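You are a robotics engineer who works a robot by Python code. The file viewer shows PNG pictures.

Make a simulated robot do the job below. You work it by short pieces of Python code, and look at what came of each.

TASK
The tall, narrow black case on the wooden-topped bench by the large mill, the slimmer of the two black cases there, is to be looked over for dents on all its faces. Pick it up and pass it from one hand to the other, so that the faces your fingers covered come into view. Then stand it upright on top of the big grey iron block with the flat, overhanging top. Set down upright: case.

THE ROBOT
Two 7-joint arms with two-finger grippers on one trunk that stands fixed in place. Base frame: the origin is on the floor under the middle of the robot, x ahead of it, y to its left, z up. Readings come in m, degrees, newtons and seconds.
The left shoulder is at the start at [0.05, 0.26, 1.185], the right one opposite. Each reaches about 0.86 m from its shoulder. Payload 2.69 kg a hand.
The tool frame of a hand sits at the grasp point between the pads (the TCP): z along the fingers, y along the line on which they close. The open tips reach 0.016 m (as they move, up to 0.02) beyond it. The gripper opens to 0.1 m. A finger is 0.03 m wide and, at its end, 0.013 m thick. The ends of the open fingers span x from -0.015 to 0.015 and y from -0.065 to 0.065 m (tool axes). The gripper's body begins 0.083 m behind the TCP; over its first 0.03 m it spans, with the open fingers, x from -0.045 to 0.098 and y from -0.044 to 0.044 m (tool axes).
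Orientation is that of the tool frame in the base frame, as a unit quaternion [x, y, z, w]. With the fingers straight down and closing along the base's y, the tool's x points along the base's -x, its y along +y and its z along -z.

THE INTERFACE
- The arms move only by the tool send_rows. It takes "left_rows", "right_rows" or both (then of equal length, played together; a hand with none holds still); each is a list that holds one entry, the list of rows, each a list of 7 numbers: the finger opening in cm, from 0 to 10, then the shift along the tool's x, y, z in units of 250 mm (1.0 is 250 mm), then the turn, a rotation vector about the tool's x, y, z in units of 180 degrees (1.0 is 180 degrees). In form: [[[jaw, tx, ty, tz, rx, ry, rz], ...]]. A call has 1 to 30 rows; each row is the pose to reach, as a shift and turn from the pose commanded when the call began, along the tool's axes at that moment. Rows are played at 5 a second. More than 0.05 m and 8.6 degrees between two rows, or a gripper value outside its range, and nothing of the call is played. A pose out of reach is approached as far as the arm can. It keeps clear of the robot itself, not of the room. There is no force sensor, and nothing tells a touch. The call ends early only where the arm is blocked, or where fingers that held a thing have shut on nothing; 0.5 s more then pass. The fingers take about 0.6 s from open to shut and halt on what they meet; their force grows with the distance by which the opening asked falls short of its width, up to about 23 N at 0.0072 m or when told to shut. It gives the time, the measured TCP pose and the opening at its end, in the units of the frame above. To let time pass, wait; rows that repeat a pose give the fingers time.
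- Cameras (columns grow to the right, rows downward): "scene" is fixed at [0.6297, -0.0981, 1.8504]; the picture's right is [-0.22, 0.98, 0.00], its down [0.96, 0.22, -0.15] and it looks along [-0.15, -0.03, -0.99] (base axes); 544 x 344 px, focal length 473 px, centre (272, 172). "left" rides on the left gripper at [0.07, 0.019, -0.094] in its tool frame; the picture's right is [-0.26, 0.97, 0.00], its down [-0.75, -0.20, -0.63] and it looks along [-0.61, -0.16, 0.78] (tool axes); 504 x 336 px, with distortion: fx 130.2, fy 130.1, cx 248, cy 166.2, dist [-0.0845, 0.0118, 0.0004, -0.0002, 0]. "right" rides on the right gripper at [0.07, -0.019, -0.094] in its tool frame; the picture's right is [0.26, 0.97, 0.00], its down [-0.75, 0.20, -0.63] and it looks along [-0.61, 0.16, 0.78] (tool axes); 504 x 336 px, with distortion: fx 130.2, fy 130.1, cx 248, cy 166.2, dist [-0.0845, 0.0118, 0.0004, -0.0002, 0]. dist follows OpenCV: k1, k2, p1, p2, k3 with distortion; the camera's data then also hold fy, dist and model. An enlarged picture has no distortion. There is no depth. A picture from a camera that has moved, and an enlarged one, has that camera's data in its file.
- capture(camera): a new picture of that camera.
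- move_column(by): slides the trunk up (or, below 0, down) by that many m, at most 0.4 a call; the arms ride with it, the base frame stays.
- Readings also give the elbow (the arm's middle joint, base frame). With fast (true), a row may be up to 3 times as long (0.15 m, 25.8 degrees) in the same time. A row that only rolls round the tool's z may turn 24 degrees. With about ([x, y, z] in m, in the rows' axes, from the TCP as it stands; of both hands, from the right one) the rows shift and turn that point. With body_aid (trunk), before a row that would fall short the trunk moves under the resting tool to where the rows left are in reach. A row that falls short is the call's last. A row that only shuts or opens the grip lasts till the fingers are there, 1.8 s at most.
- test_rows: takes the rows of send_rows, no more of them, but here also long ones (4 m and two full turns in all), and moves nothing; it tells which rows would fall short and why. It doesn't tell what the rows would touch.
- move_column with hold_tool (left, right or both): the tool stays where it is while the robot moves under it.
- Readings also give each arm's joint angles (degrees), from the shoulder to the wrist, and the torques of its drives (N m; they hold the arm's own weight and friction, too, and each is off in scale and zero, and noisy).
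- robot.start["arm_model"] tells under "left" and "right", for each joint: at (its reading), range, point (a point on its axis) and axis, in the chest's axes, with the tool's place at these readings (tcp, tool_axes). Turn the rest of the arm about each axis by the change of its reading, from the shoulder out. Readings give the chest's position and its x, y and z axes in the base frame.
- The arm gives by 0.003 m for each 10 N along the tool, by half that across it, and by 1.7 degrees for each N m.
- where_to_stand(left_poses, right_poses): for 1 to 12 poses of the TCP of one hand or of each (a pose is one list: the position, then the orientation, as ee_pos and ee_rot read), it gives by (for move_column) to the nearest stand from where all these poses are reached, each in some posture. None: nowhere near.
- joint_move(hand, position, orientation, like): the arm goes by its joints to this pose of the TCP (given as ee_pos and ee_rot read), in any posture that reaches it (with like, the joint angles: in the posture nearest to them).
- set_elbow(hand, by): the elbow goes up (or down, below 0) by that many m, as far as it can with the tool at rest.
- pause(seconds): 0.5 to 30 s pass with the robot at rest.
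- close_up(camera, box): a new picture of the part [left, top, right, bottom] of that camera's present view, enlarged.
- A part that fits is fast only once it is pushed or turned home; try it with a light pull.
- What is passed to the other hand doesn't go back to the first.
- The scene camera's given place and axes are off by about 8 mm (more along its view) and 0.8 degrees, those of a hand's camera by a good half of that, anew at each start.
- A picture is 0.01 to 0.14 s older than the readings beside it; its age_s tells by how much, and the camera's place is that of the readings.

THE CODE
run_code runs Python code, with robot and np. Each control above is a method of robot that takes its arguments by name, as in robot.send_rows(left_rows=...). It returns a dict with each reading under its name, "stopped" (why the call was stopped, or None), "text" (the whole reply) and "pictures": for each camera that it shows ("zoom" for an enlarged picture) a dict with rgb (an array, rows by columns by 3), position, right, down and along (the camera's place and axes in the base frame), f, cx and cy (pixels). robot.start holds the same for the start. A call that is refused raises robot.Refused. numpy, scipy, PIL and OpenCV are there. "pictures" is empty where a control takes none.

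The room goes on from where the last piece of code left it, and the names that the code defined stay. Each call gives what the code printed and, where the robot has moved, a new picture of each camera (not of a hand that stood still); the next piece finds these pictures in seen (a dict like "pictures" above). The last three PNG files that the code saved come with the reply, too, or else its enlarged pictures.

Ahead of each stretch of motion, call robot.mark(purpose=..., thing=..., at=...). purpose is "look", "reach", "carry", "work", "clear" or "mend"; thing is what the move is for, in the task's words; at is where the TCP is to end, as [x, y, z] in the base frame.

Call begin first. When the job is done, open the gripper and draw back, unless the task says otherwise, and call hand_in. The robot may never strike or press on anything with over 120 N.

Request:
begin()

```text
The code runs in /workdir/runs/start0.
t: 0.0
left_ee_pos: [0.4397, 0.0725, 1.2993]
left_ee_rot: [-0.001, 1.0, 0.0, 0.001]
left_width: 0.1001
left_joint angles: [132.3, 16.7, -94.5, 75.8, -51.9, 106.7, -116.6]
left_joint torques: [14.55, 2.47, 5.16, -4.23, 0.23, 0.11, 0.09]
left_elbow: [0.2881, 0.3345, 1.3994]
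right_ee_pos: [0.4596, -0.2625, 1.3379]
right_ee_rot: [0.001, 1.0, 0.0, 0.002]
right_width: 0.0999
right_joint angles: [139.9, 35.5, -105.0, 73.8, -54.6, 115.2, -139.0]
right_joint torques: [9.85, -3.07, 4.3, -1.74, -0.08, -0.08, -0.04]
right_elbow: [0.2373, -0.436, 1.3951]
trunk travel left (down, up): [-0.243, 0.08]
chest position: [-0.0003, -0.0011, 1.1846]
chest axes: [[1.0, -0.0002, 0.0], [0.0002, 1.0, 0.0], [0.0, 0.0, 1.0]]
at 0 s; pictures: scene, right, left
```

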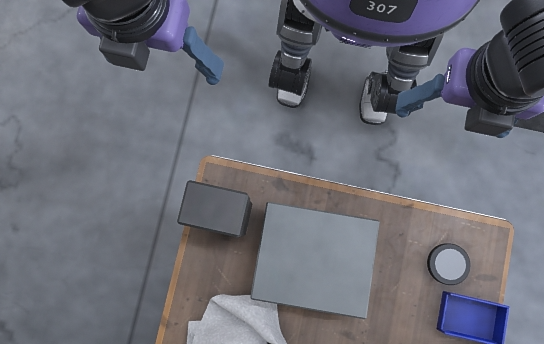

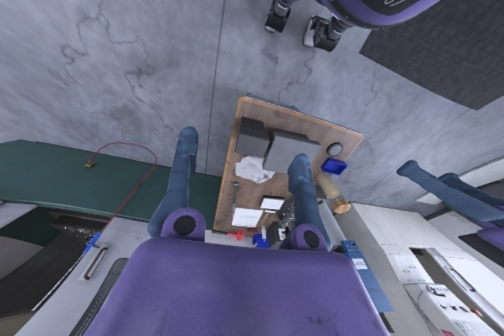

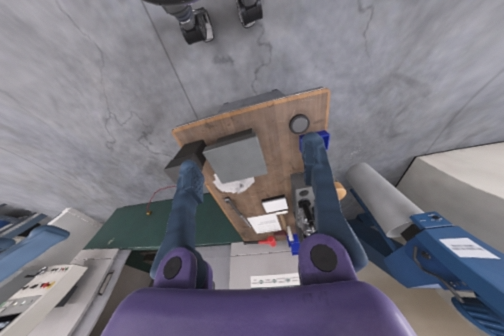

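```python
import numpy as np, cv2
from PIL import Image
print(robot.start.keys())
for k,v in robot.start['pictures'].items():
    print(k, {a:(b if a!='rgb' else b.shape) for a,b in v.items()})
print(robot.start['arm_model'])
r=robot.close_up(camera='right', box=[205,85,375,255])
print(r['text'])
Image.fromarray(r['pictures']['zoom']['rgb']).save('a.png')
r2=robot.close_up(camera='left', box=[160,80,345,265])
Image.fromarray(r2['pictures']['zoom']['rgb']).save('b.png')
r3=robot.close_up(camera='scene', box=[150,140,400,344])
Image.fromarray(r3['pictures']['zoom']['rgb']).save('c.png')
print({a:(b if a!='rgb' else b.shape) for a,b in r3['pictures']['zoom'].items()})
```

```text
dict_keys(['stopped', 'text', 't', 'left_ee_pos', 'left_ee_rot', 'left_width', 'left_joint angles', 'left_joint torques', 'left_elbow', 'right_ee_pos', 'right_ee_rot', 'right_width', 'right_joint angles', 'right_joint torques', 'right_elbow', 'trunk travel left (down, up)', 'chest position', 'chest axes', 'pictures', 'arm_model'])
scene {'position': array([ 0.6297, -0.0981,  1.8504]), 'right': array([-0.2179,  0.976 ,  0.    ]), 'down': array([ 0.9644,  0.2154, -0.1535]), 'along': array([-0.1498, -0.0335, -0.9882]), 'f': 472.6, 'cx': 272.0, 'cy': 172.0, 'age_s': 0.042, 'rgb': (344, 544, 3)}
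right {'position': array([ 0.3902, -0.2808,  1.4305]), 'right': array([-0.2558,  0.9667,  0.0012]), 'down': array([0.7498, 0.1977, 0.6315]), 'along': array([ 0.6103,  0.1625, -0.7754]), 'f': 130.2, 'cx': 248.0, 'cy': 166.2, 'fy': 130.1, 'dist': array([-0.0845,  0.0118,  0.0004, -0.0002,  0.    ]), 'model': 'radial', 'age_s': 0.038, 'rgb': (336, 504, 3)}
left {'position': array([0.3681, 0.0893, 1.3927]), 'right': array([ 0.257 ,  0.9664, -0.0018]), 'down': array([ 0.7502, -0.1983,  0.6306]), 'along': array([ 0.6091, -0.1634, -0.7761]), 'f': 130.2, 'cx': 248.0, 'cy': 166.2, 'fy': 130.1, 'dist': array([-0.0845,  0.0118,  0.0004, -0.0002,  0.    ]), 'model': 'radial', 'age_s': 0.047, 'rgb': (336, 504, 3)}
{'left': {'at': [132.25, 16.68, -94.47, 75.78, -51.88, 106.72, -116.63], 'range': [[-66.0, 170.0], [-23.0, 147.0], [-147.0, 147.0], [2.0, 144.0], [-164.0, 164.0], [-115.0, 115.0], [-172.0, 172.0]], 'point': [[0.05, 0.1914, 0.0], [0.05, 0.26, 0.0], [0.1202, 0.2884, 0.0638], [0.2893, 0.3356, 0.2153], [0.3458, 0.2583, 0.2566], [0.4394, 0.0722, 0.3195], [0.4395, 0.0721, 0.2645]], 'axis': [[0.0, -1.0, 0.0], [-0.6724, 0.0, 0.7402], [-0.709, -0.287, -0.6441], [0.6538, 0.0747, -0.753], [-0.4303, 0.8552, -0.2888], [0.8932, 0.4496, 0.0004], [-0.0009, 0.0008, 1.0]], 'slides': [False, False, False, False, False, False, False], 'tcp': [0.4396, 0.072, 0.1145], 'tool_axes': [[-1.0, -0.0014, -0.0009], [-0.0014, 1.0, -0.0008], [0.0009, -0.0008, -1.0]]}, 'right': {'at': [139.93, 35.55, -104.98, 73.76, -54.6, 115.16, -139.0], 'range': [[-66.0, 170.0], [-23.0, 147.0], [-147.0, 147.0], [2.0, 144.0], [-164.0, 164.0], [-115.0, 115.0], [-172.0, 172.0]], 'point': [[0.05, -0.1914, 0.0], [0.05, -0.26, 0.0], [0.1019, -0.3176, 0.0616], [0.234, -0.4361, 0.2107], [0.3109, -0.3911, 0.2649], [0.4597, -0.2623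, 0.3579], [0.4598, -0.2622, 0.3029]], 'axis': [[0.0, -1.0, 0.0], [0.7652, 0.0, -0.6437], [0.5238, -0.5814, 0.6226], [-0.6425, 0.2103, 0.7368], [0.6835, 0.592, 0.4271], [-0.6546, 0.756, -0.0004], [0.0018, 0.0011, -1.0]], 'slides': [False, False, False, False, False, False, False], 'tcp': [0.46, -0.262, 0.1529], 'tool_axes': [[-1.0, 0.002, -0.0018], [0.002, 1.0, 0.0011], [0.0018, 0.0011, -1.0]]}}
1.73 times; it has an f, cx and cy of its own
{'position': array([ 0.6297, -0.0981,  1.8504]), 'right': array([-0.2179,  0.976 ,  0.    ]), 'down': array([ 0.9644,  0.2154, -0.1535]), 'along': array([-0.1498, -0.0335, -0.9882]), 'f': 796.9, 'cx': 266.9, 'cy': 54.0, 'age_s': 0.042, 'rgb': (344, 544, 3)}
at 0 s; pictures: a.png, b.png, c.png
```

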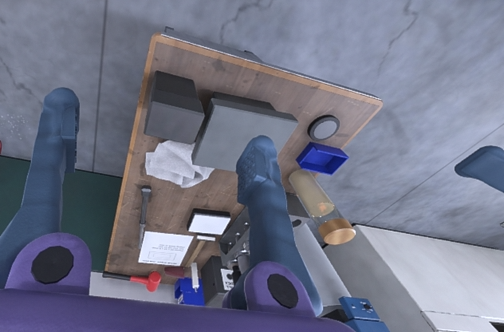

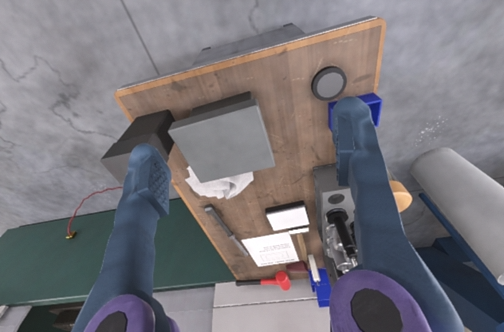

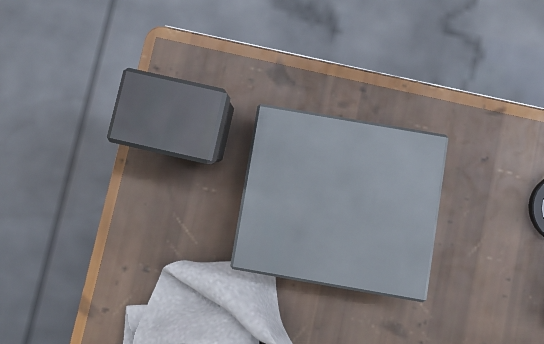

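```python
Z={}
def zoom(cam,box,name,scale=2):
    r=robot.close_up(camera=cam, box=box)
    p=r['pictures']['zoom']; Z[name]=p
    im=Image.fromarray(p['rgb']); im=im.resize((im.width*scale,im.height*scale),Image.BICUBIC); im.save(name+'.png')
    print(name,{a:(b if a!='rgb' else b.shape) for a,b in p.items()})
    return p
zoom('right',[225,105,315,185],'r1')
zoom('left',[160,118,280,198],'l1')
zoom('right',[220,165,345,250],'r2')
```

```text
r1 {'position': array([ 0.3902, -0.2808,  1.4305]), 'right': array([-0.2558,  0.9667,  0.0012]), 'down': array([0.7498, 0.1977, 0.6315]), 'along': array([ 0.6103,  0.1625, -0.7754]), 'f': 518.6, 'cx': 159.5, 'cy': 254.8, 'age_s': 0.038, 'rgb': (332, 504, 3)}
l1 {'position': array([0.3681, 0.0893, 1.3927]), 'right': array([ 0.257 ,  0.9664, -0.0018]), 'down': array([ 0.7502, -0.1983,  0.6306]), 'along': array([ 0.6091, -0.1634, -0.7761]), 'f': 513.8, 'cx': 370.6, 'cy': 200.6, 'age_s': 0.047, 'rgb': (332, 504, 3)}
r2 {'position': array([ 0.3902, -0.2808,  1.4305]), 'right': array([-0.2558,  0.9667,  0.0012]), 'down': array([0.7498, 0.1977, 0.6315]), 'along': array([ 0.6103,  0.1625, -0.7754]), 'f': 467.2, 'cx': 114.7, 'cy': 4.4, 'age_s': 0.038, 'rgb': (332, 504, 3)}
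at 0 s; pictures: r1.png, l1.png, r2.png
```

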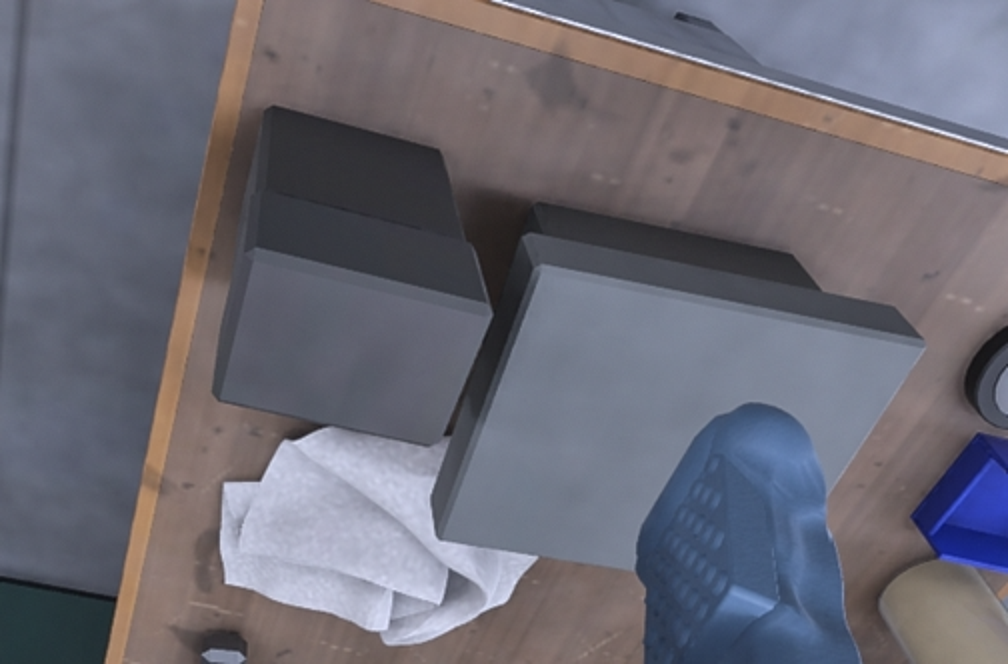

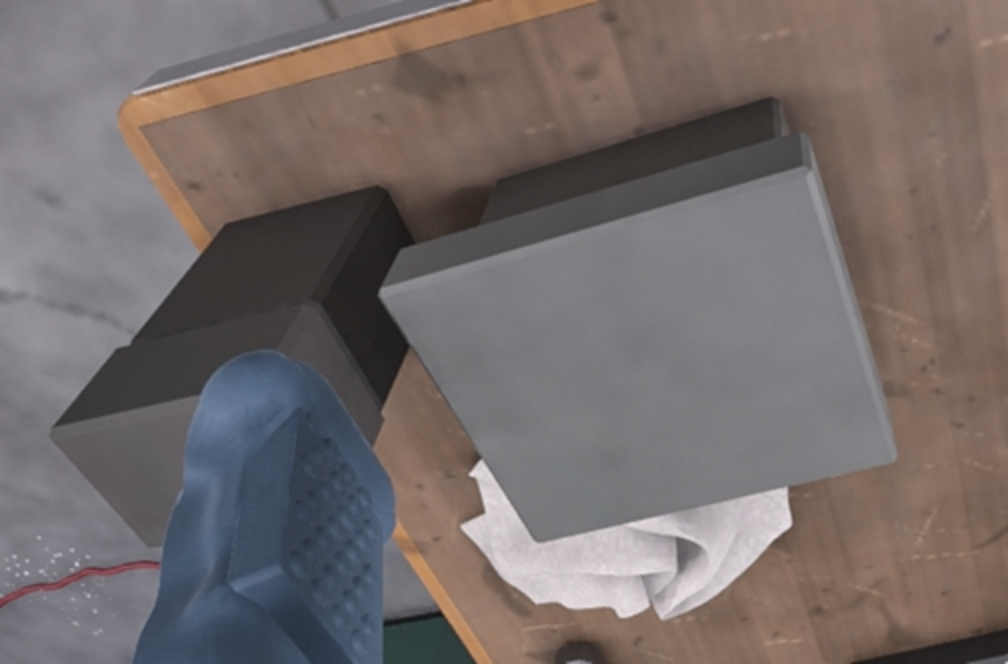

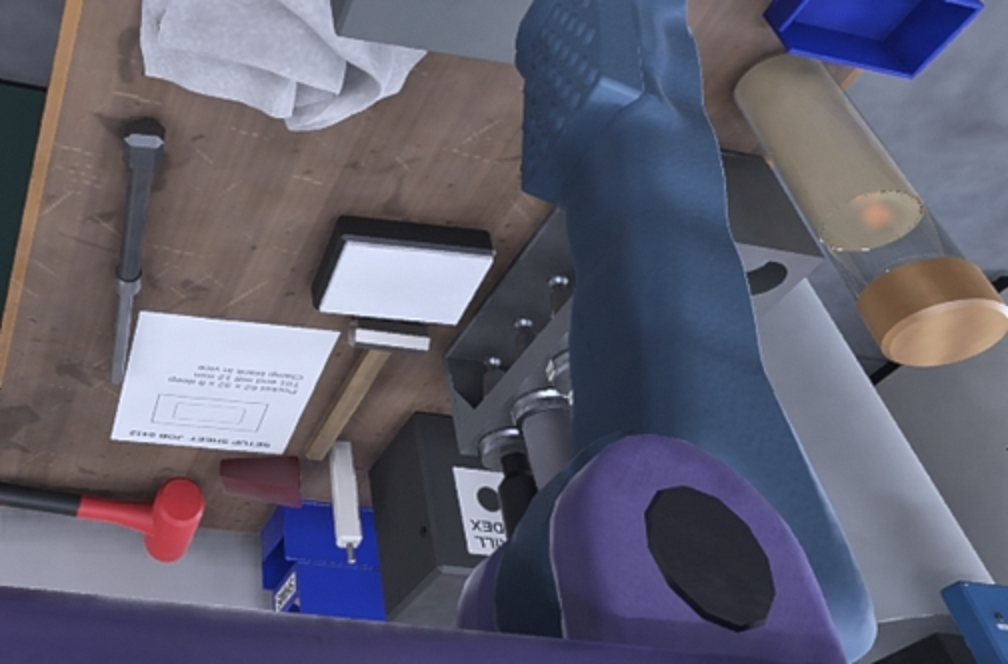

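```python
zoom('left',[265,165,355,255],'l2')
zoom('right',[245,200,315,250],'r3')
zoom('scene',[165,170,285,246],'s1')
```

```text
l2 {'position': array([0.3681, 0.0893, 1.3927]), 'right': array([ 0.257 ,  0.9664, -0.0018]), 'down': array([ 0.7502, -0.1983,  0.6306]), 'along': array([ 0.6091, -0.1634, -0.7761]), 'f': 434.5, 'cx': 26.3, 'cy': 4.4, 'age_s': 0.047, 'rgb': (332, 504, 3)}
r3 {'position': array([ 0.3902, -0.2808,  1.4305]), 'right': array([-0.2558,  0.9667,  0.0012]), 'down': array([0.7498, 0.1977, 0.6315]), 'along': array([ 0.6103,  0.1625, -0.7754]), 'f': 786.5, 'cx': 46.4, 'cy': -205.3, 'age_s': 0.038, 'rgb': (332, 504, 3)}
s1 {'position': array([ 0.6297, -0.0981,  1.8504]), 'right': array([-0.2179,  0.976 ,  0.    ]), 'down': array([ 0.9644,  0.2154, -0.1535]), 'along': array([-0.1498, -0.0335, -0.9882]), 'f': 2139.0, 'cx': 484.7, 'cy': 9.1, 'age_s': 0.042, 'rgb': (344, 544, 3)}
at 0 s; pictures: l2.png, r3.png, s1.png
```

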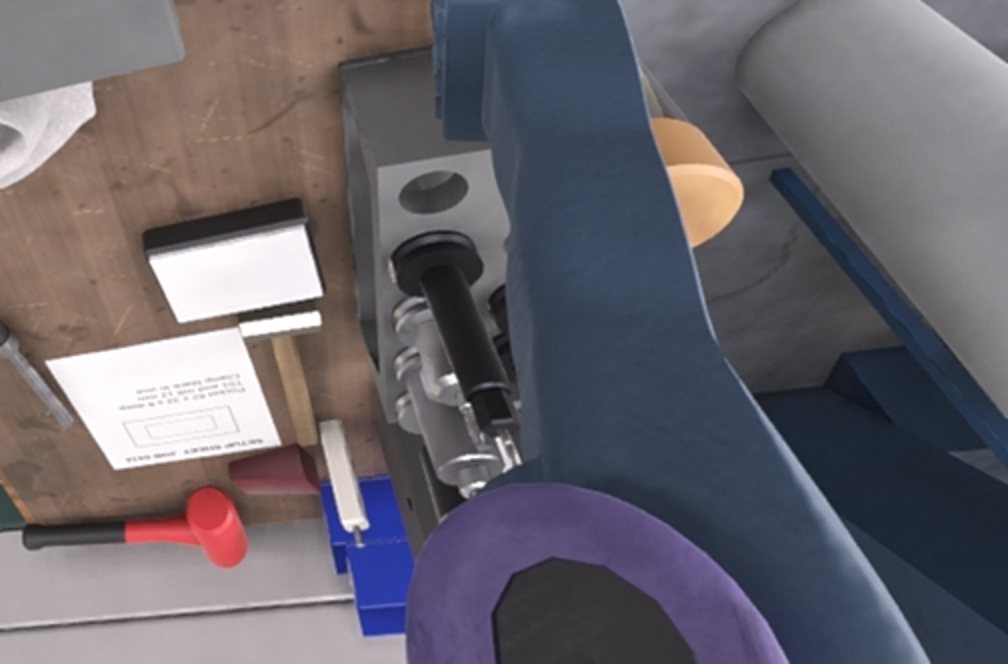

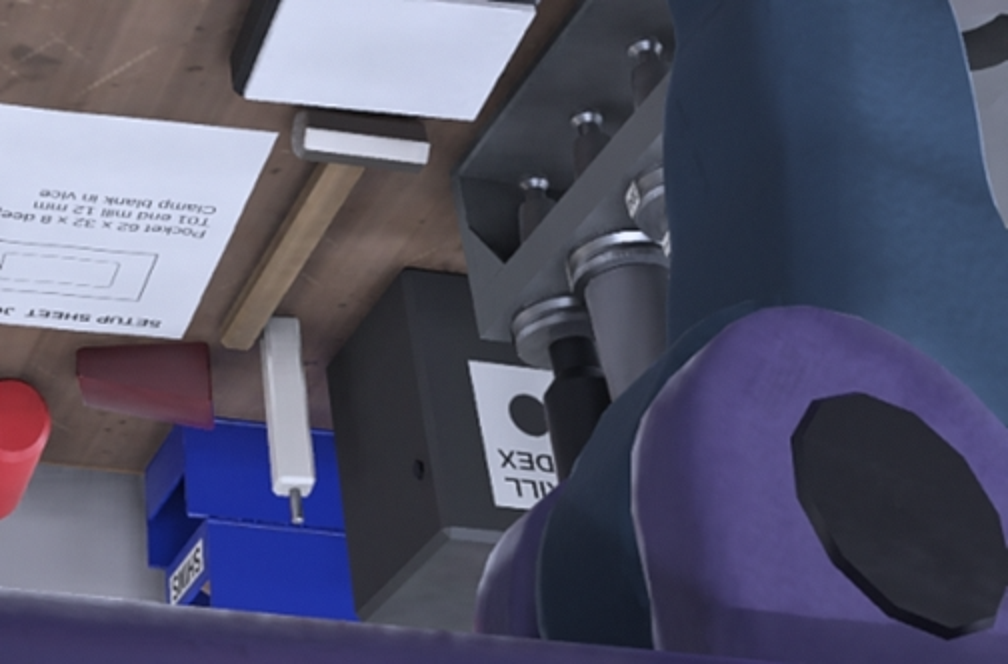

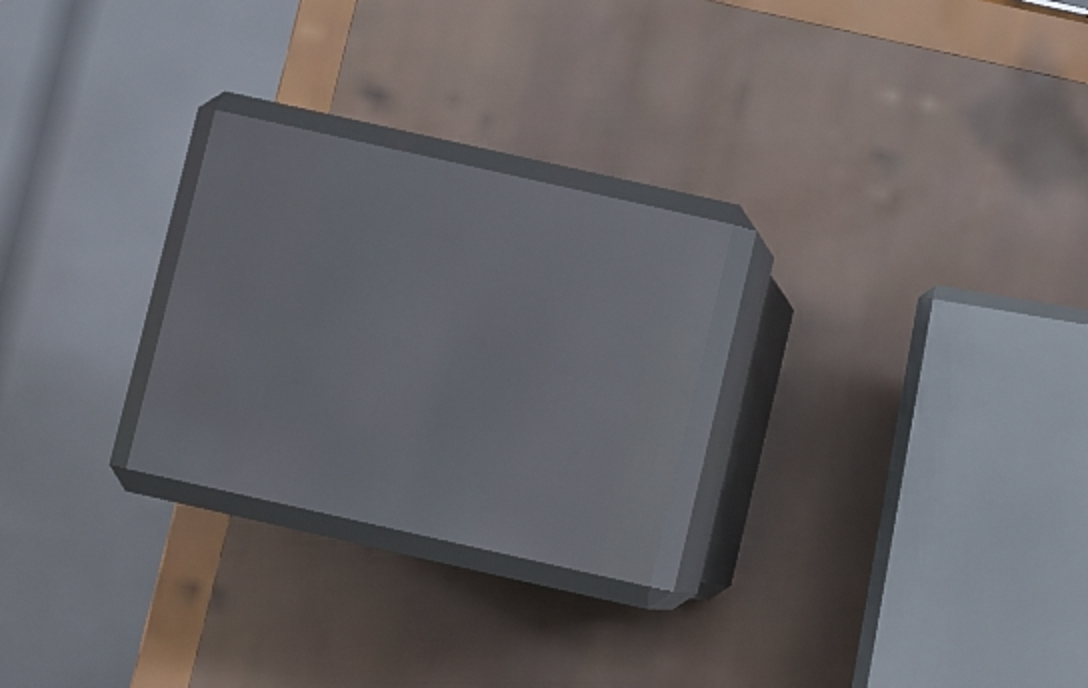

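```python
Z['c']=r3['pictures']['zoom']; Z['a']=r['pictures']['zoom']; Z['b']=r2['pictures']['zoom']
def ray(p,u,v,s=2):
    u=(u+0.5)/s-0.5; v=(v+0.5)/s-0.5
    d=p['along']+p['right']*(u-p['cx'])/p['f']+p['down']*(v-p['cy'])/p['f']
    return p['position'],d/np.linalg.norm(d)
def tri(*rays):
    A=np.zeros((3,3));b=np.zeros(3)
    for o,d in rays:
        M=np.eye(3)-np.outer(d,d);A+=M;b+=M@o
    x=np.linalg.solve(A,b)
    return x.round(4),[round(float(np.linalg.norm(np.cross(x-o,d))),4) for o,d in rays]
def onz(r,z):
    o,d=r; return (o+d*(z-o[2])/d[2]).round(4)
print('spot',tri(ray(Z['s1'],376,95),ray(Z['r1'],270,53),ray(Z['l1'],193,186)))
print('white spot',tri(ray(Z['s1'],908,100),ray(Z['r1'],604,179),ray(Z['l1'],540,129)))
print('blk A',tri(ray(Z['s1'],932,300),ray(Z['r1'],541,272),ray(Z['l1'],385,297)))
print('blk B',tri(ray(Z['c'],445,138,1),ray(Z['r1'],918,347),ray(Z['l1'],805,177)))
print('blk C',tri(ray(Z['c'],424,297,1),ray(Z['l1'],890,461)))
print('blk D',tri(ray(Z['c'],235,266,1),ray(Z['r1'],443,538),ray(Z['l1'],538,541)))
print('case A',tri(ray(Z['s1'],215,110),ray(Z['r1'],254,260),ray(Z['l1'],56,440)))
print('case B',tri(ray(Z['s1'],731,226),ray(Z['r1'],482,315)))
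print('case C',tri(ray(Z['s1'],652,586),ray(Z['r1'],430,444)))
print('case D',tri(ray(Z['s1'],127,466),ray(Z['r1'],220,400),ray(Z['l1'],148,545)))
print('case bot A',tri(ray(Z['r1'],273,106),ray(Z['l1'],227,224)))
print('case bot B',tri(ray(Z['r1'],439,150),ray(Z['l1'],377,186)))
print('blk bot A',tri(ray(Z['r1'],537,203),ray(Z['l1'],498,180)))
print('blk bot B',tri(ray(Z['r1'],792,253),ray(Z['l1'],772,97)))
```

```text
spot (array([ 0.5362, -0.2605,  0.8979]), [0.0061, 0.0058, 0.0039])
white spot (array([ 0.5331, -0.098 ,  0.9348]), [0.0456, 0.0094, 0.0417])
blk A (array([ 0.5638, -0.127 ,  1.0132]), [0.0074, 0.0067, 0.0043])
blk B (array([0.5564, 0.0656, 1.007 ]), [0.0129, 0.0102, 0.0057])
blk C (array([0.7087, 0.0759, 1.0295]), [0.0043, 0.0043])
blk D (array([ 0.7253, -0.1177,  1.0123]), [0.0073, 0.0069, 0.0049])
case A (array([ 0.5616, -0.2571,  1.0746]), [0.0034, 0.0031, 0.0036])
case B (array([ 0.5614, -0.1638,  1.0674]), [0.0056, 0.0056])
case C (array([ 0.6278, -0.1629,  1.0642]), [0.0051, 0.0051])
case D (array([ 0.6265, -0.2573,  1.0743]), [0.0026, 0.0031, 0.0029])
case bot A (array([ 0.5656, -0.2584,  0.891 ]), [0.0013, 0.0013])
case bot B (array([ 0.5665, -0.1687,  0.8885]), [0.0016, 0.0016])
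blk bot A (array([ 0.5822, -0.1061,  0.8834]), [0.0016, 0.0016])
blk bot B (array([0.5756, 0.0484, 0.8784]), [0.0028, 0.0028])
at 0 s; pictures: none, as the robot has not moved
```

```python
zoom('scene',[230,190,430,326],'s2')
zoom('scene',[380,200,544,344],'s3')
zoom('left',[260,80,345,155],'l3')
```

```text
s2 {'position': array([ 0.6297, -0.0981,  1.8504]), 'right': array([-0.2179,  0.976 ,  0.    ]), 'down': array([ 0.9644,  0.2154, -0.1535]), 'along': array([-0.1498, -0.0335, -0.9882]), 'f': 1195.3, 'cx': 125.3, 'cy': -45.5, 'age_s': 0.042, 'rgb': (344, 544, 3)}
s3 {'position': array([ 0.6297, -0.0981,  1.8504]), 'right': array([-0.2179,  0.976 ,  0.    ]), 'down': array([ 0.9644,  0.2154, -0.1535]), 'along': array([-0.1498, -0.0335, -0.9882]), 'f': 1128.9, 'cx': -105.8, 'cy': -66.9, 'age_s': 0.042, 'rgb': (344, 544, 3)}
l3 {'position': array([0.3681, 0.0893, 1.3927]), 'right': array([ 0.257 ,  0.9664, -0.0018]), 'down': array([ 0.7502, -0.1983,  0.6306]), 'along': array([ 0.6091, -0.1634, -0.7761]), 'f': 519.8, 'cx': 16.2, 'cy': 376.3, 'age_s': 0.047, 'rgb': (332, 504, 3)}
at 0 s; pictures: s2.png, s3.png, l3.png
```

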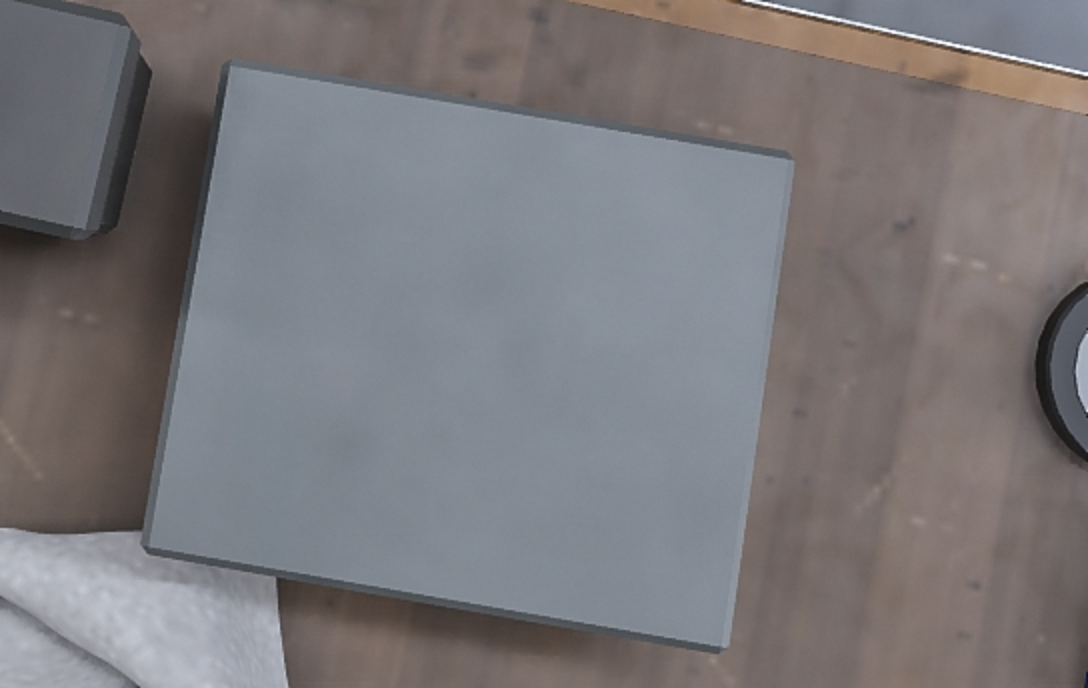

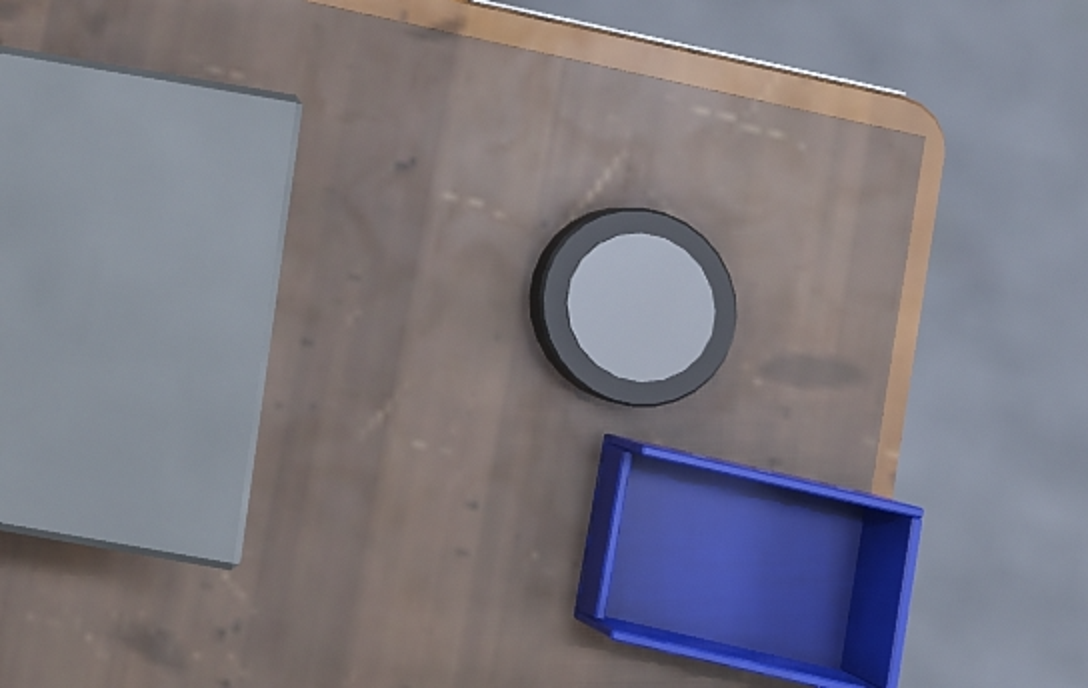

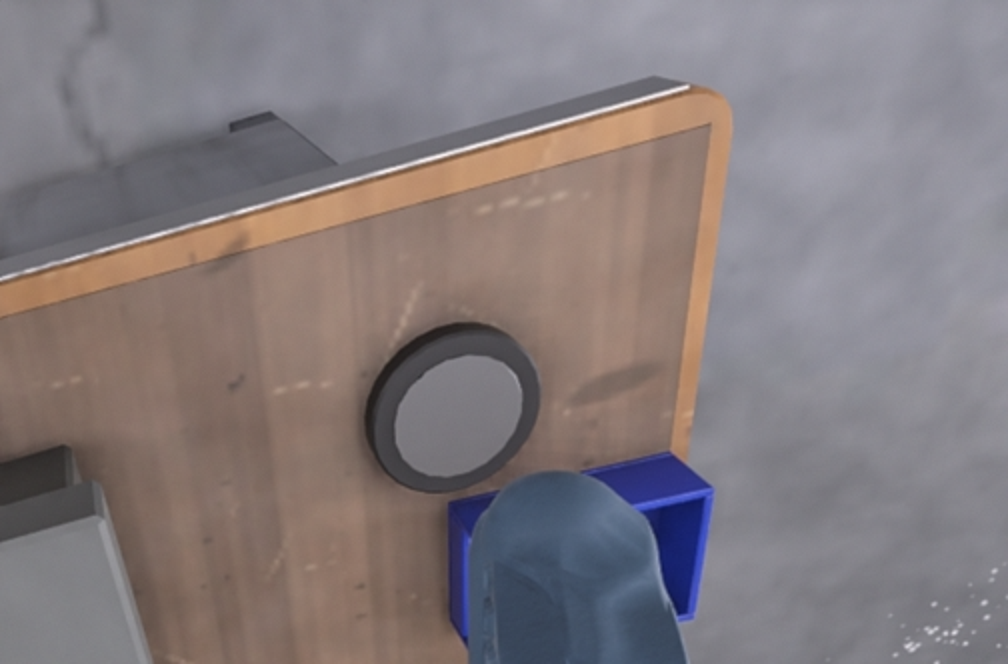

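```python
zoom('right',[290,110,375,185],'r4')
zoom('right',[230,90,300,140],'r5')
zoom('scene',[185,145,345,245],'s4')
```

```text
r4 {'position': array([ 0.3902, -0.2808,  1.4305]), 'right': array([-0.2558,  0.9667,  0.0012]), 'down': array([0.7498, 0.1977, 0.6315]), 'along': array([ 0.6103,  0.1625, -0.7754]), 'f': 522.2, 'cx': -114.9, 'cy': 249.6, 'age_s': 0.038, 'rgb': (332, 504, 3)}
r5 {'position': array([ 0.3902, -0.2808,  1.4305]), 'right': array([-0.2558,  0.9667,  0.0012]), 'down': array([0.7498, 0.1977, 0.6315]), 'along': array([ 0.6103,  0.1625, -0.7754]), 'f': 809.3, 'cx': 140.7, 'cy': 495.4, 'age_s': 0.038, 'rgb': (332, 504, 3)}
s4 {'position': array([ 0.6297, -0.0981,  1.8504]), 'right': array([-0.2179,  0.976 ,  0.    ]), 'down': array([ 0.9644,  0.2154, -0.1535]), 'along': array([-0.1498, -0.0335, -0.9882]), 'f': 1606.7, 'cx': 295.8, 'cy': 93.8, 'age_s': 0.042, 'rgb': (344, 544, 3)}
at 0 s; pictures: r4.png, r5.png, s4.png
```

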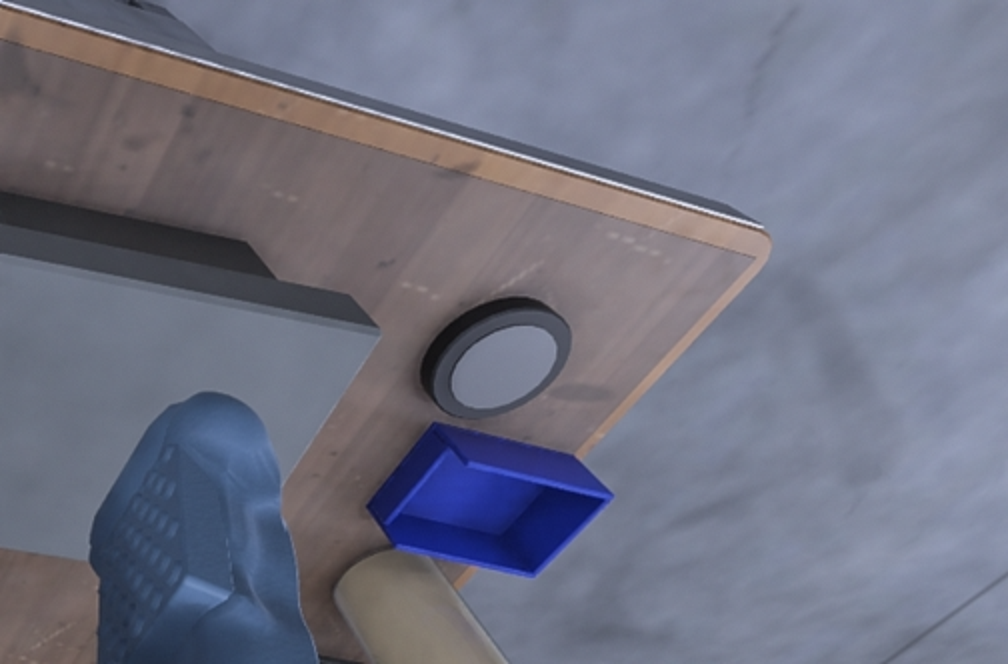

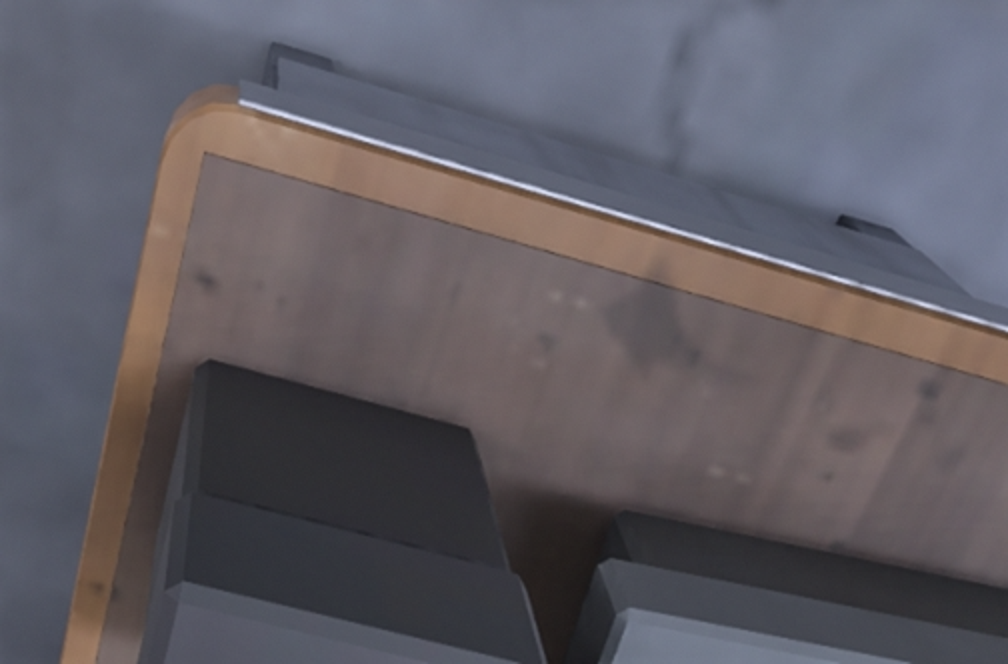

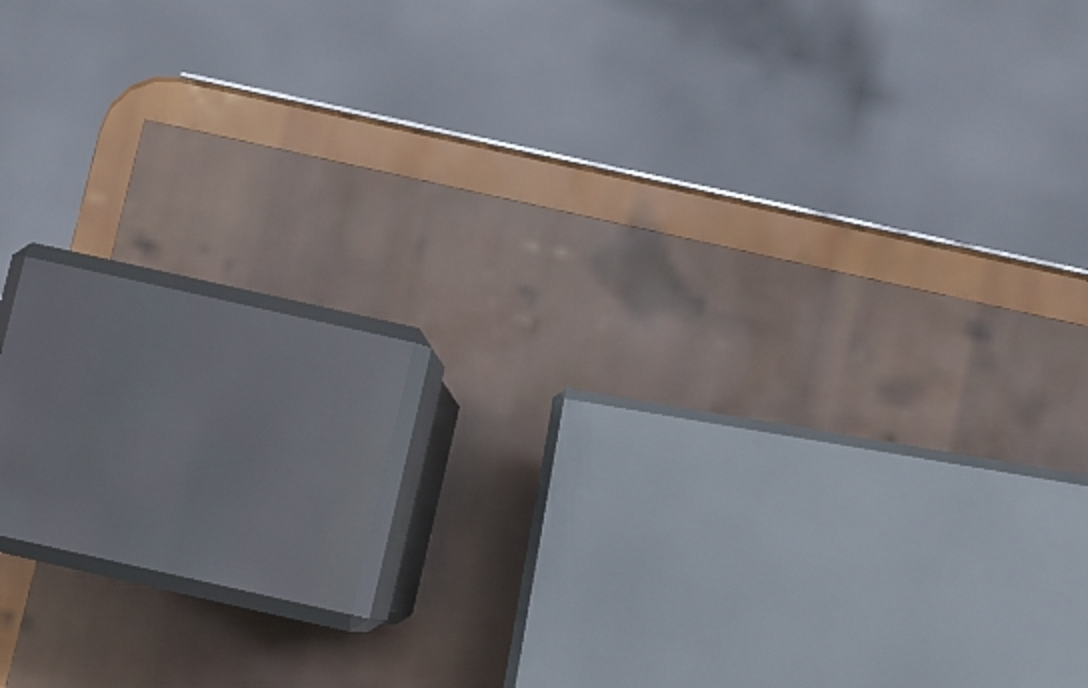

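```python
from scipy.spatial.transform import Rotation as Rot
from scipy.optimize import least_squares
obs={
'P1':('b',[('s4',145,120),('r5',205,152),('l1',140,127)]),
'P2':('b',[('s3',925,136),('r4',754,258),('l3',711,124)]),
'P3':('b',[('s4',145,244),('r5',205,281),('l1',193,186)]),
'P4':('b',[('s3',405,164),('r4',386,264),('l3',235,382)]),
'P5':('b',[('s4',979,329),('r5',929,389),('l1',612,19)]),
'puck':(None,[('s3',641,307),('r4',504,367),('l3',459,416)]),
'bin':(None,[('s3',922,511),('r4',613,495),('l3',713,491)]),
'kA':('k',[('s4',566,400),('r5',630,622),('l1',385,297)]),
'kB':('k',[('s2',783,160),('r4',376,336),('l1',803,176)]),
'kC':('k',[('s2',719,646),('l1',888,461)]),
'kD':('k',[('s2',151,546),('r1',443,538),('l1',538,541)]),
'cA':('c',[('s1',215,110),('r5',178,601),('l1',54,440)]),
'cB':('c',[('s1',731,226),('r1',482,317)]),
'cC':('c',[('s1',652,586),('r1',430,444)]),
'cD':('c',[('s1',127,466),('r1',222,401)]),
'cbA':('b',[('r5',209,360),('l1',227,224)]),
'cbB':('b',[('r5',469,428),('l1',377,186)]),
'kbA':('b',[('r5',622,511),('l1',498,180)]),
'kbB':('b',[('r4',246,241),('l1',772,97)]),
}
cams=['s','r','l']
names=list(obs)
def camfix(p,d):
    q=dict(p); R=Rot.from_rotvec(d[3:]).as_matrix()
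    q['position']=p['position']+d[:3]
    for k in('right','down','along'): q[k]=R@p[k]
    return q
def proj(p,X,s=2):
    d=X-p['position']; z=d@p['along']
    u=p['cx']+p['f']*(d@p['right'])/z; v=p['cy']+p['f']*(d@p['down'])/z
    return np.array([(u+.5)*s-.5,(v+.5)*s-.5])
X0=np.array([tri(*[ray(Z[n],u,v) for n,u,v in obs[k][1]])[0] for k in names])
def res(x):
    D=dict(zip(cams,x[:18].reshape(3,6))); zz=dict(zip('bkc',x[18:21])); X=x[21:].reshape(-1,3)
    o=[]
    for k,P in zip(names,X):
        pl,ob=obs[k]
        if pl: o.append((P[2]-zz[pl])/0.0005)
        for n,u,v in ob:
            o+=list((proj(camfix(Z[n],D[n[0]]),P)-[u,v])/2.0)
    for c in cams:
        sp,sr=(0.006,0.5) if c=='s' else (0.003,0.3)
        o+=list(D[c][:3]/sp)+list(D[c][3:]/np.radians(sr))
    return np.array(o)
sol=least_squares(res,np.r_[np.zeros(18),0.89,1.01,1.07,X0.ravel()])
x=sol.x; D=dict(zip(cams,x[:18].reshape(3,6)))
cov=np.linalg.inv(sol.jac.T@sol.jac); sd=np.sqrt(np.diag(cov))
print('cost',sol.cost,len(sol.fun),x[18:21],sd[18:21])
for c in cams: print(c,D[c][:3].round(4),np.degrees(D[c][3:]).round(2))
for k,P,s_ in zip(names,x[21:].reshape(-1,3),sd[21:].reshape(-1,3)): print(k,P.round(4),s_.round(4))
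zb,zk,zc=x[18:21]
F=lambda n: camfix(Z[n],D[n[0]])
print('lid outer',[onz(ray(F('s1'),*p),zc-0.004) for p in [(225,91),(740,204),(199,108),(110,464),(126,491),(648,609),(755,231),(675,592)]])
print('body bottom',[onz(ray(F('s1'),*p),zb) for p in [(793,311),(731,586)]])
print('lid bottom',tri(ray(F('r5'),191,492),ray(F('l1'),119,349)),tri(ray(F('r5'),517,574),ray(F('l1'),303,302)))
print('drill idx',[onz(ray(F('r3'),*p),zb) for p in [(403,268),(328,367),(466,275)]])
```

```text
cost 25.31559460193997 133 [0.87705572 1.00082357 1.06080427] [0.00612965 0.00486094 0.00433657]
s [ 0.0017 -0.0018 -0.0158] [-0.18 -0.76 -0.19]
r [-0.0014 -0.0032  0.0076] [ 0.55  0.04 -0.02]
l [ 0.001   0.0037 -0.0037] [0.26 0.29 0.2 ]
P1 [ 0.5075 -0.2712  0.8768] [0.0029 0.003  0.0061]
P2 [0.5087 0.3554 0.8769] [0.0032 0.0054 0.0062]
P3 [ 0.5445 -0.2625  0.8771] [0.0031 0.003  0.0061]
P4 [0.5667 0.1448 0.877 ] [0.0032 0.0036 0.0061]
P5 [ 0.5163 -0.0126  0.8769] [0.0029 0.0027 0.0061]
puck [0.6041 0.2456 0.8932] [0.0035 0.0044 0.0063]
bin [0.6591 0.355  0.9211] [0.0039 0.0054 0.0061]
kA [ 0.5718 -0.1248  1.0009] [0.0029 0.0024 0.0049]
kB [0.5622 0.0689 1.0008] [0.0029 0.0029 0.0049]
kC [0.7273 0.0773 1.0008] [0.004  0.0031 0.0049]
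kD [ 0.7364 -0.1167  1.0008] [0.004  0.0026 0.0049]
cA [ 0.5702 -0.259   1.0607] [0.0029 0.0027 0.0043]
cB [ 0.5709 -0.1624  1.0608] [0.0028 0.0024 0.0043]
cC [ 0.637  -0.1619  1.0607] [0.0032 0.0024 0.0044]
cD [ 0.6366 -0.2588  1.061 ] [0.0032 0.0028 0.0044]
cbA [ 0.5693 -0.256   0.8772] [0.0032 0.003  0.0061]
cbB [ 0.569  -0.1632  0.8773] [0.0032 0.0027 0.0061]
kbA [ 0.5835 -0.0994  0.8771] [0.0033 0.0026 0.0061]
kbB [0.5753 0.0561 0.8771] [0.0033 0.0031 0.0061]
lid outer [array([ 0.5662, -0.2589,  1.0568]), array([ 0.5662, -0.162 ,  1.0568]), array([ 0.5703, -0.2628,  1.0568]), array([ 0.6368, -0.263 ,  1.0568]), array([ 0.6409, -0.259 ,  1.0568]), array([ 0.6412, -0.1619,  1.0568]), array([ 0.5705, -0.1582,  1.0568]), array([ 0.6372, -0.1578,  1.0568])]
body bottom [array([ 0.5721, -0.1594,  0.8771]), array([ 0.6346, -0.1593,  0.8771])]
lid bottom (array([ 0.5667, -0.2584,  0.9997]), [0.0004, 0.0004]) (array([ 0.5657, -0.162 ,  1.0002]), [0.0005, 0.0005])
drill idx [array([1.381 , 0.2134, 0.8771]), array([1.5383, 0.2144, 0.8771]), array([1.3797, 0.2614, 0.8771])]
at 0 s; pictures: none, as the robot has not moved
```

```python
zoom('left',[130,110,390,310],'lf')
zoom('right',[385,140,504,260],'rf')
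zoom('scene',[385,30,544,145],'sf')
```

```text
lf {'position': array([0.3681, 0.0893, 1.3927]), 'right': array([ 0.257 ,  0.9664, -0.0018]), 'down': array([ 0.7502, -0.1983,  0.6306]), 'along': array([ 0.6091, -0.1634, -0.7761]), 'f': 185.7, 'cx': 230.7, 'cy': 90.5, 'age_s': 0.047, 'rgb': (332, 504, 3)}
rf {'position': array([ 0.3902, -0.2808,  1.4305]), 'right': array([-0.2558,  0.9667,  0.0012]), 'down': array([0.7498, 0.1977, 0.6315]), 'along': array([ 0.6103,  0.1625, -0.7754]), 'f': 305.7, 'cx': -212.1, 'cy': 72.9, 'age_s': 0.038, 'rgb': (332, 504, 3)}
sf {'position': array([ 0.6297, -0.0981,  1.8504]), 'right': array([-0.2179,  0.976 ,  0.    ]), 'down': array([ 0.9644,  0.2154, -0.1535]), 'along': array([-0.1498, -0.0335, -0.9882]), 'f': 1413.6, 'cx': -269.6, 'cy': 424.8, 'age_s': 0.042, 'rgb': (344, 544, 3)}
at 0 s; pictures: lf.png, rf.png, sf.png
```

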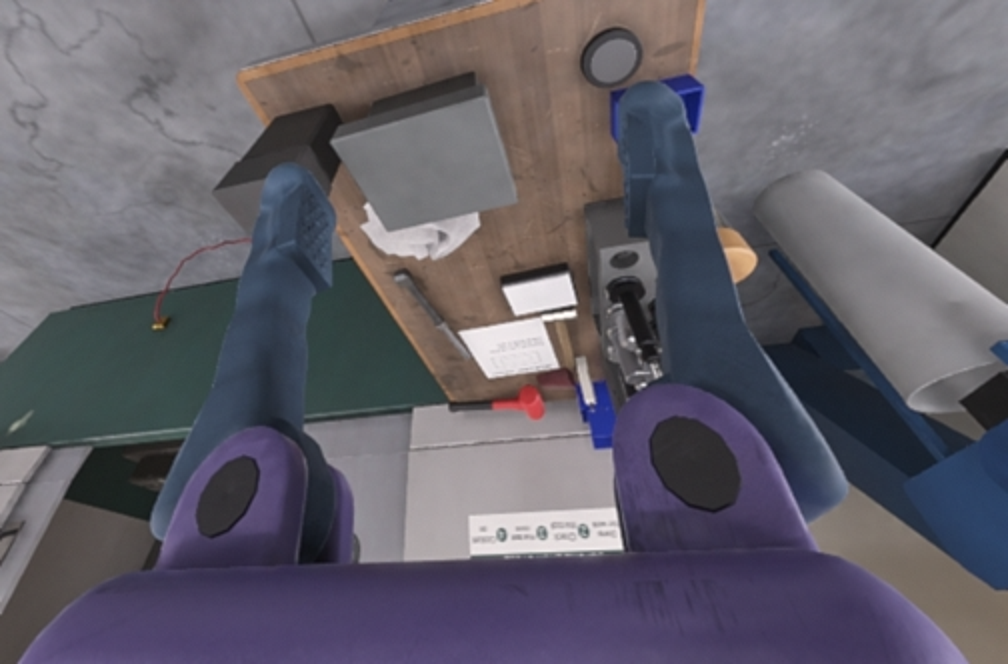

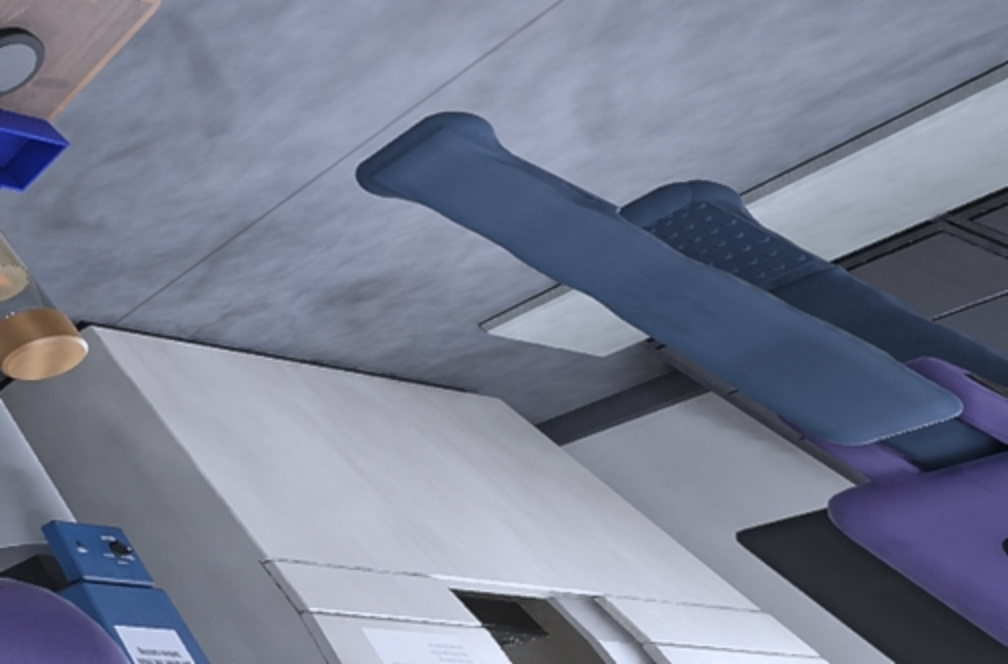

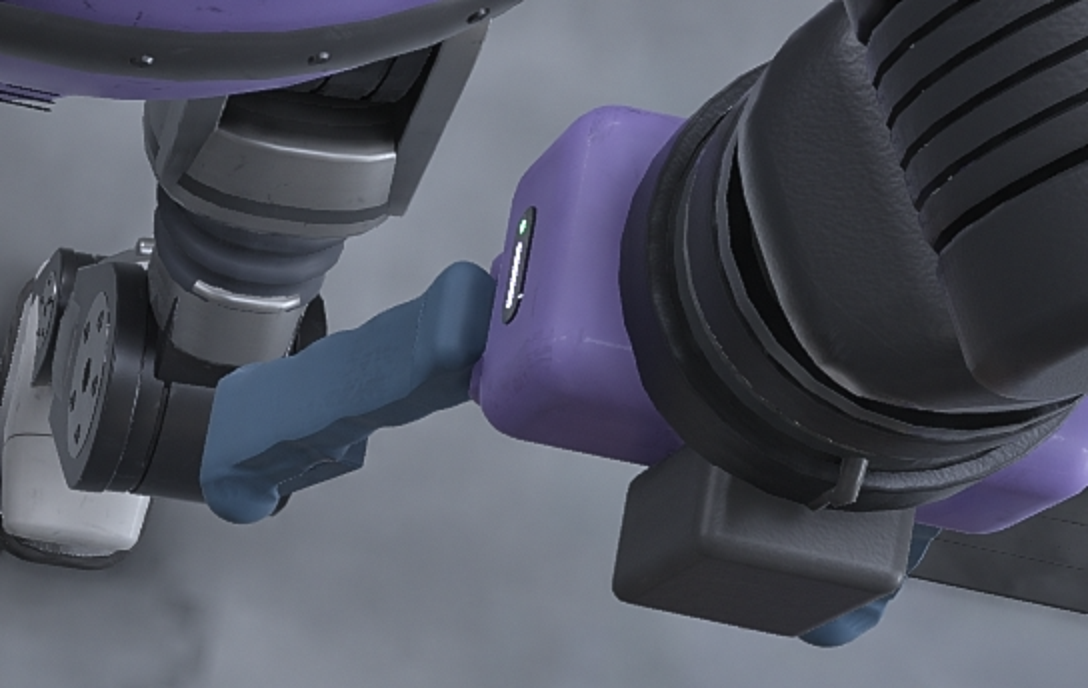

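```python
S=robot.start
def pose(st,h): return np.array(st[h+'_ee_pos']),Rot.from_quat(st[h+'_ee_rot']).as_matrix()
pL,RL=pose(S,'left')
def intool(n,u,v,xx):
    o,d=ray(Z[n],u,v); o=RL.T@(o-pL); d=RL.T@d
    return (o+d*(xx-o[0])/d[0]).round(4)
for nm,(u,v) in dict(Ltip=(290,164),Lpadfront=(305,185),Lpadback=(296,250),Lmid=(280,330),Lbase=(262,425),Llug=(228,495),Lluginner=(303,470),Llugbase=(298,562),Rtip=(650,82),Rpadback=(640,178),Rmid=(668,290),Rbase=(680,382),Rlug=(695,465),Rluginner=(616,440),Rlugbase=(626,550)).items():
    print(nm,intool('lf',u,v,0.015),intool('lf',u,v,0.02))
# brightened views
for n in ['lf']:
    a=Z[n]['rgb'].astype(float)/255
print('bottle cap',tri(ray(F('r2'),945,330),ray(F('l2'),680,205)))
print('rack top corner',tri(ray(F('r2'),765,280),ray(F('l2'),434,191)))
zoom('right',[405,130,504,300],'rf2')
zoom('left',[0,190,110,320],'lf2')
zoom('scene',[60,0,240,100],'sf2')
```

```text
Ltip [ 0.015  -0.0582  0.007 ] [ 0.02   -0.0515 -0.0019]
Lpadfront [ 0.015  -0.0472 -0.0075] [ 0.02   -0.0415 -0.0151]
Lpadback [ 0.015  -0.0397 -0.0345] [ 0.02   -0.0347 -0.0397]
Lmid [ 0.015  -0.0349 -0.0557] [ 0.02   -0.0303 -0.059 ]
Lbase [ 0.015  -0.0309 -0.0722] [ 0.02   -0.0267 -0.0741]
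Llug [ 0.015  -0.0323 -0.0807] [ 0.02   -0.0279 -0.0819]
Lluginner [ 0.015  -0.0213 -0.0785] [ 0.02   -0.0179 -0.0799]
Llugbase [ 0.015  -0.0186 -0.0877] [ 0.02   -0.0154 -0.0882]
Rtip [0.015  0.0566 0.0059] [ 0.02    0.0531 -0.003 ]
Rpadback [ 0.015   0.0403 -0.0325] [ 0.02    0.0383 -0.0379]
Rmid [ 0.015   0.0351 -0.059 ] [ 0.02    0.0335 -0.062 ]
Rbase [ 0.015   0.0312 -0.0723] [ 0.02    0.0299 -0.0742]
Rlug [ 0.015   0.0291 -0.081 ] [ 0.02    0.028  -0.0821]
Rluginner [ 0.015   0.0214 -0.078 ] [ 0.02    0.021  -0.0794]
Rlugbase [ 0.015   0.0194 -0.0876] [ 0.02    0.0192 -0.0881]
bottle cap (array([0.8029, 0.3171, 1.1001]), [0.0002, 0.0002])
rack top corner (array([0.8159, 0.2075, 1.0644]), [0.0053, 0.0053])
rf2 {'position': array([ 0.3902, -0.2808,  1.4305]), 'right': array([-0.2558,  0.9667,  0.0012]), 'down': array([0.7498, 0.1977, 0.6315]), 'along': array([ 0.6103,  0.1625, -0.7754]), 'f': 215.6, 'cx': -1.1, 'cy': 71.0, 'age_s': 0.038, 'rgb': (332, 504, 3)}
lf2 {'position': array([0.3681, 0.0893, 1.3927]), 'right': array([ 0.257 ,  0.9664, -0.0018]), 'down': array([ 0.7502, -0.1983,  0.6306]), 'along': array([ 0.6091, -0.1634, -0.7761]), 'f': 279.5, 'cx': 654.7, 'cy': -56.5, 'age_s': 0.047, 'rgb': (332, 504, 3)}
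sf2 {'position': array([ 0.6297, -0.0981,  1.8504]), 'right': array([-0.2179,  0.976 ,  0.    ]), 'down': array([ 0.9644,  0.2154, -0.1535]), 'along': array([-0.1498, -0.0335, -0.9882]), 'f': 1428.2, 'cx': 640.7, 'cy': 519.8, 'age_s': 0.042, 'rgb': (344, 544, 3)}
at 0 s; pictures: rf2.png, lf2.png, sf2.png
```

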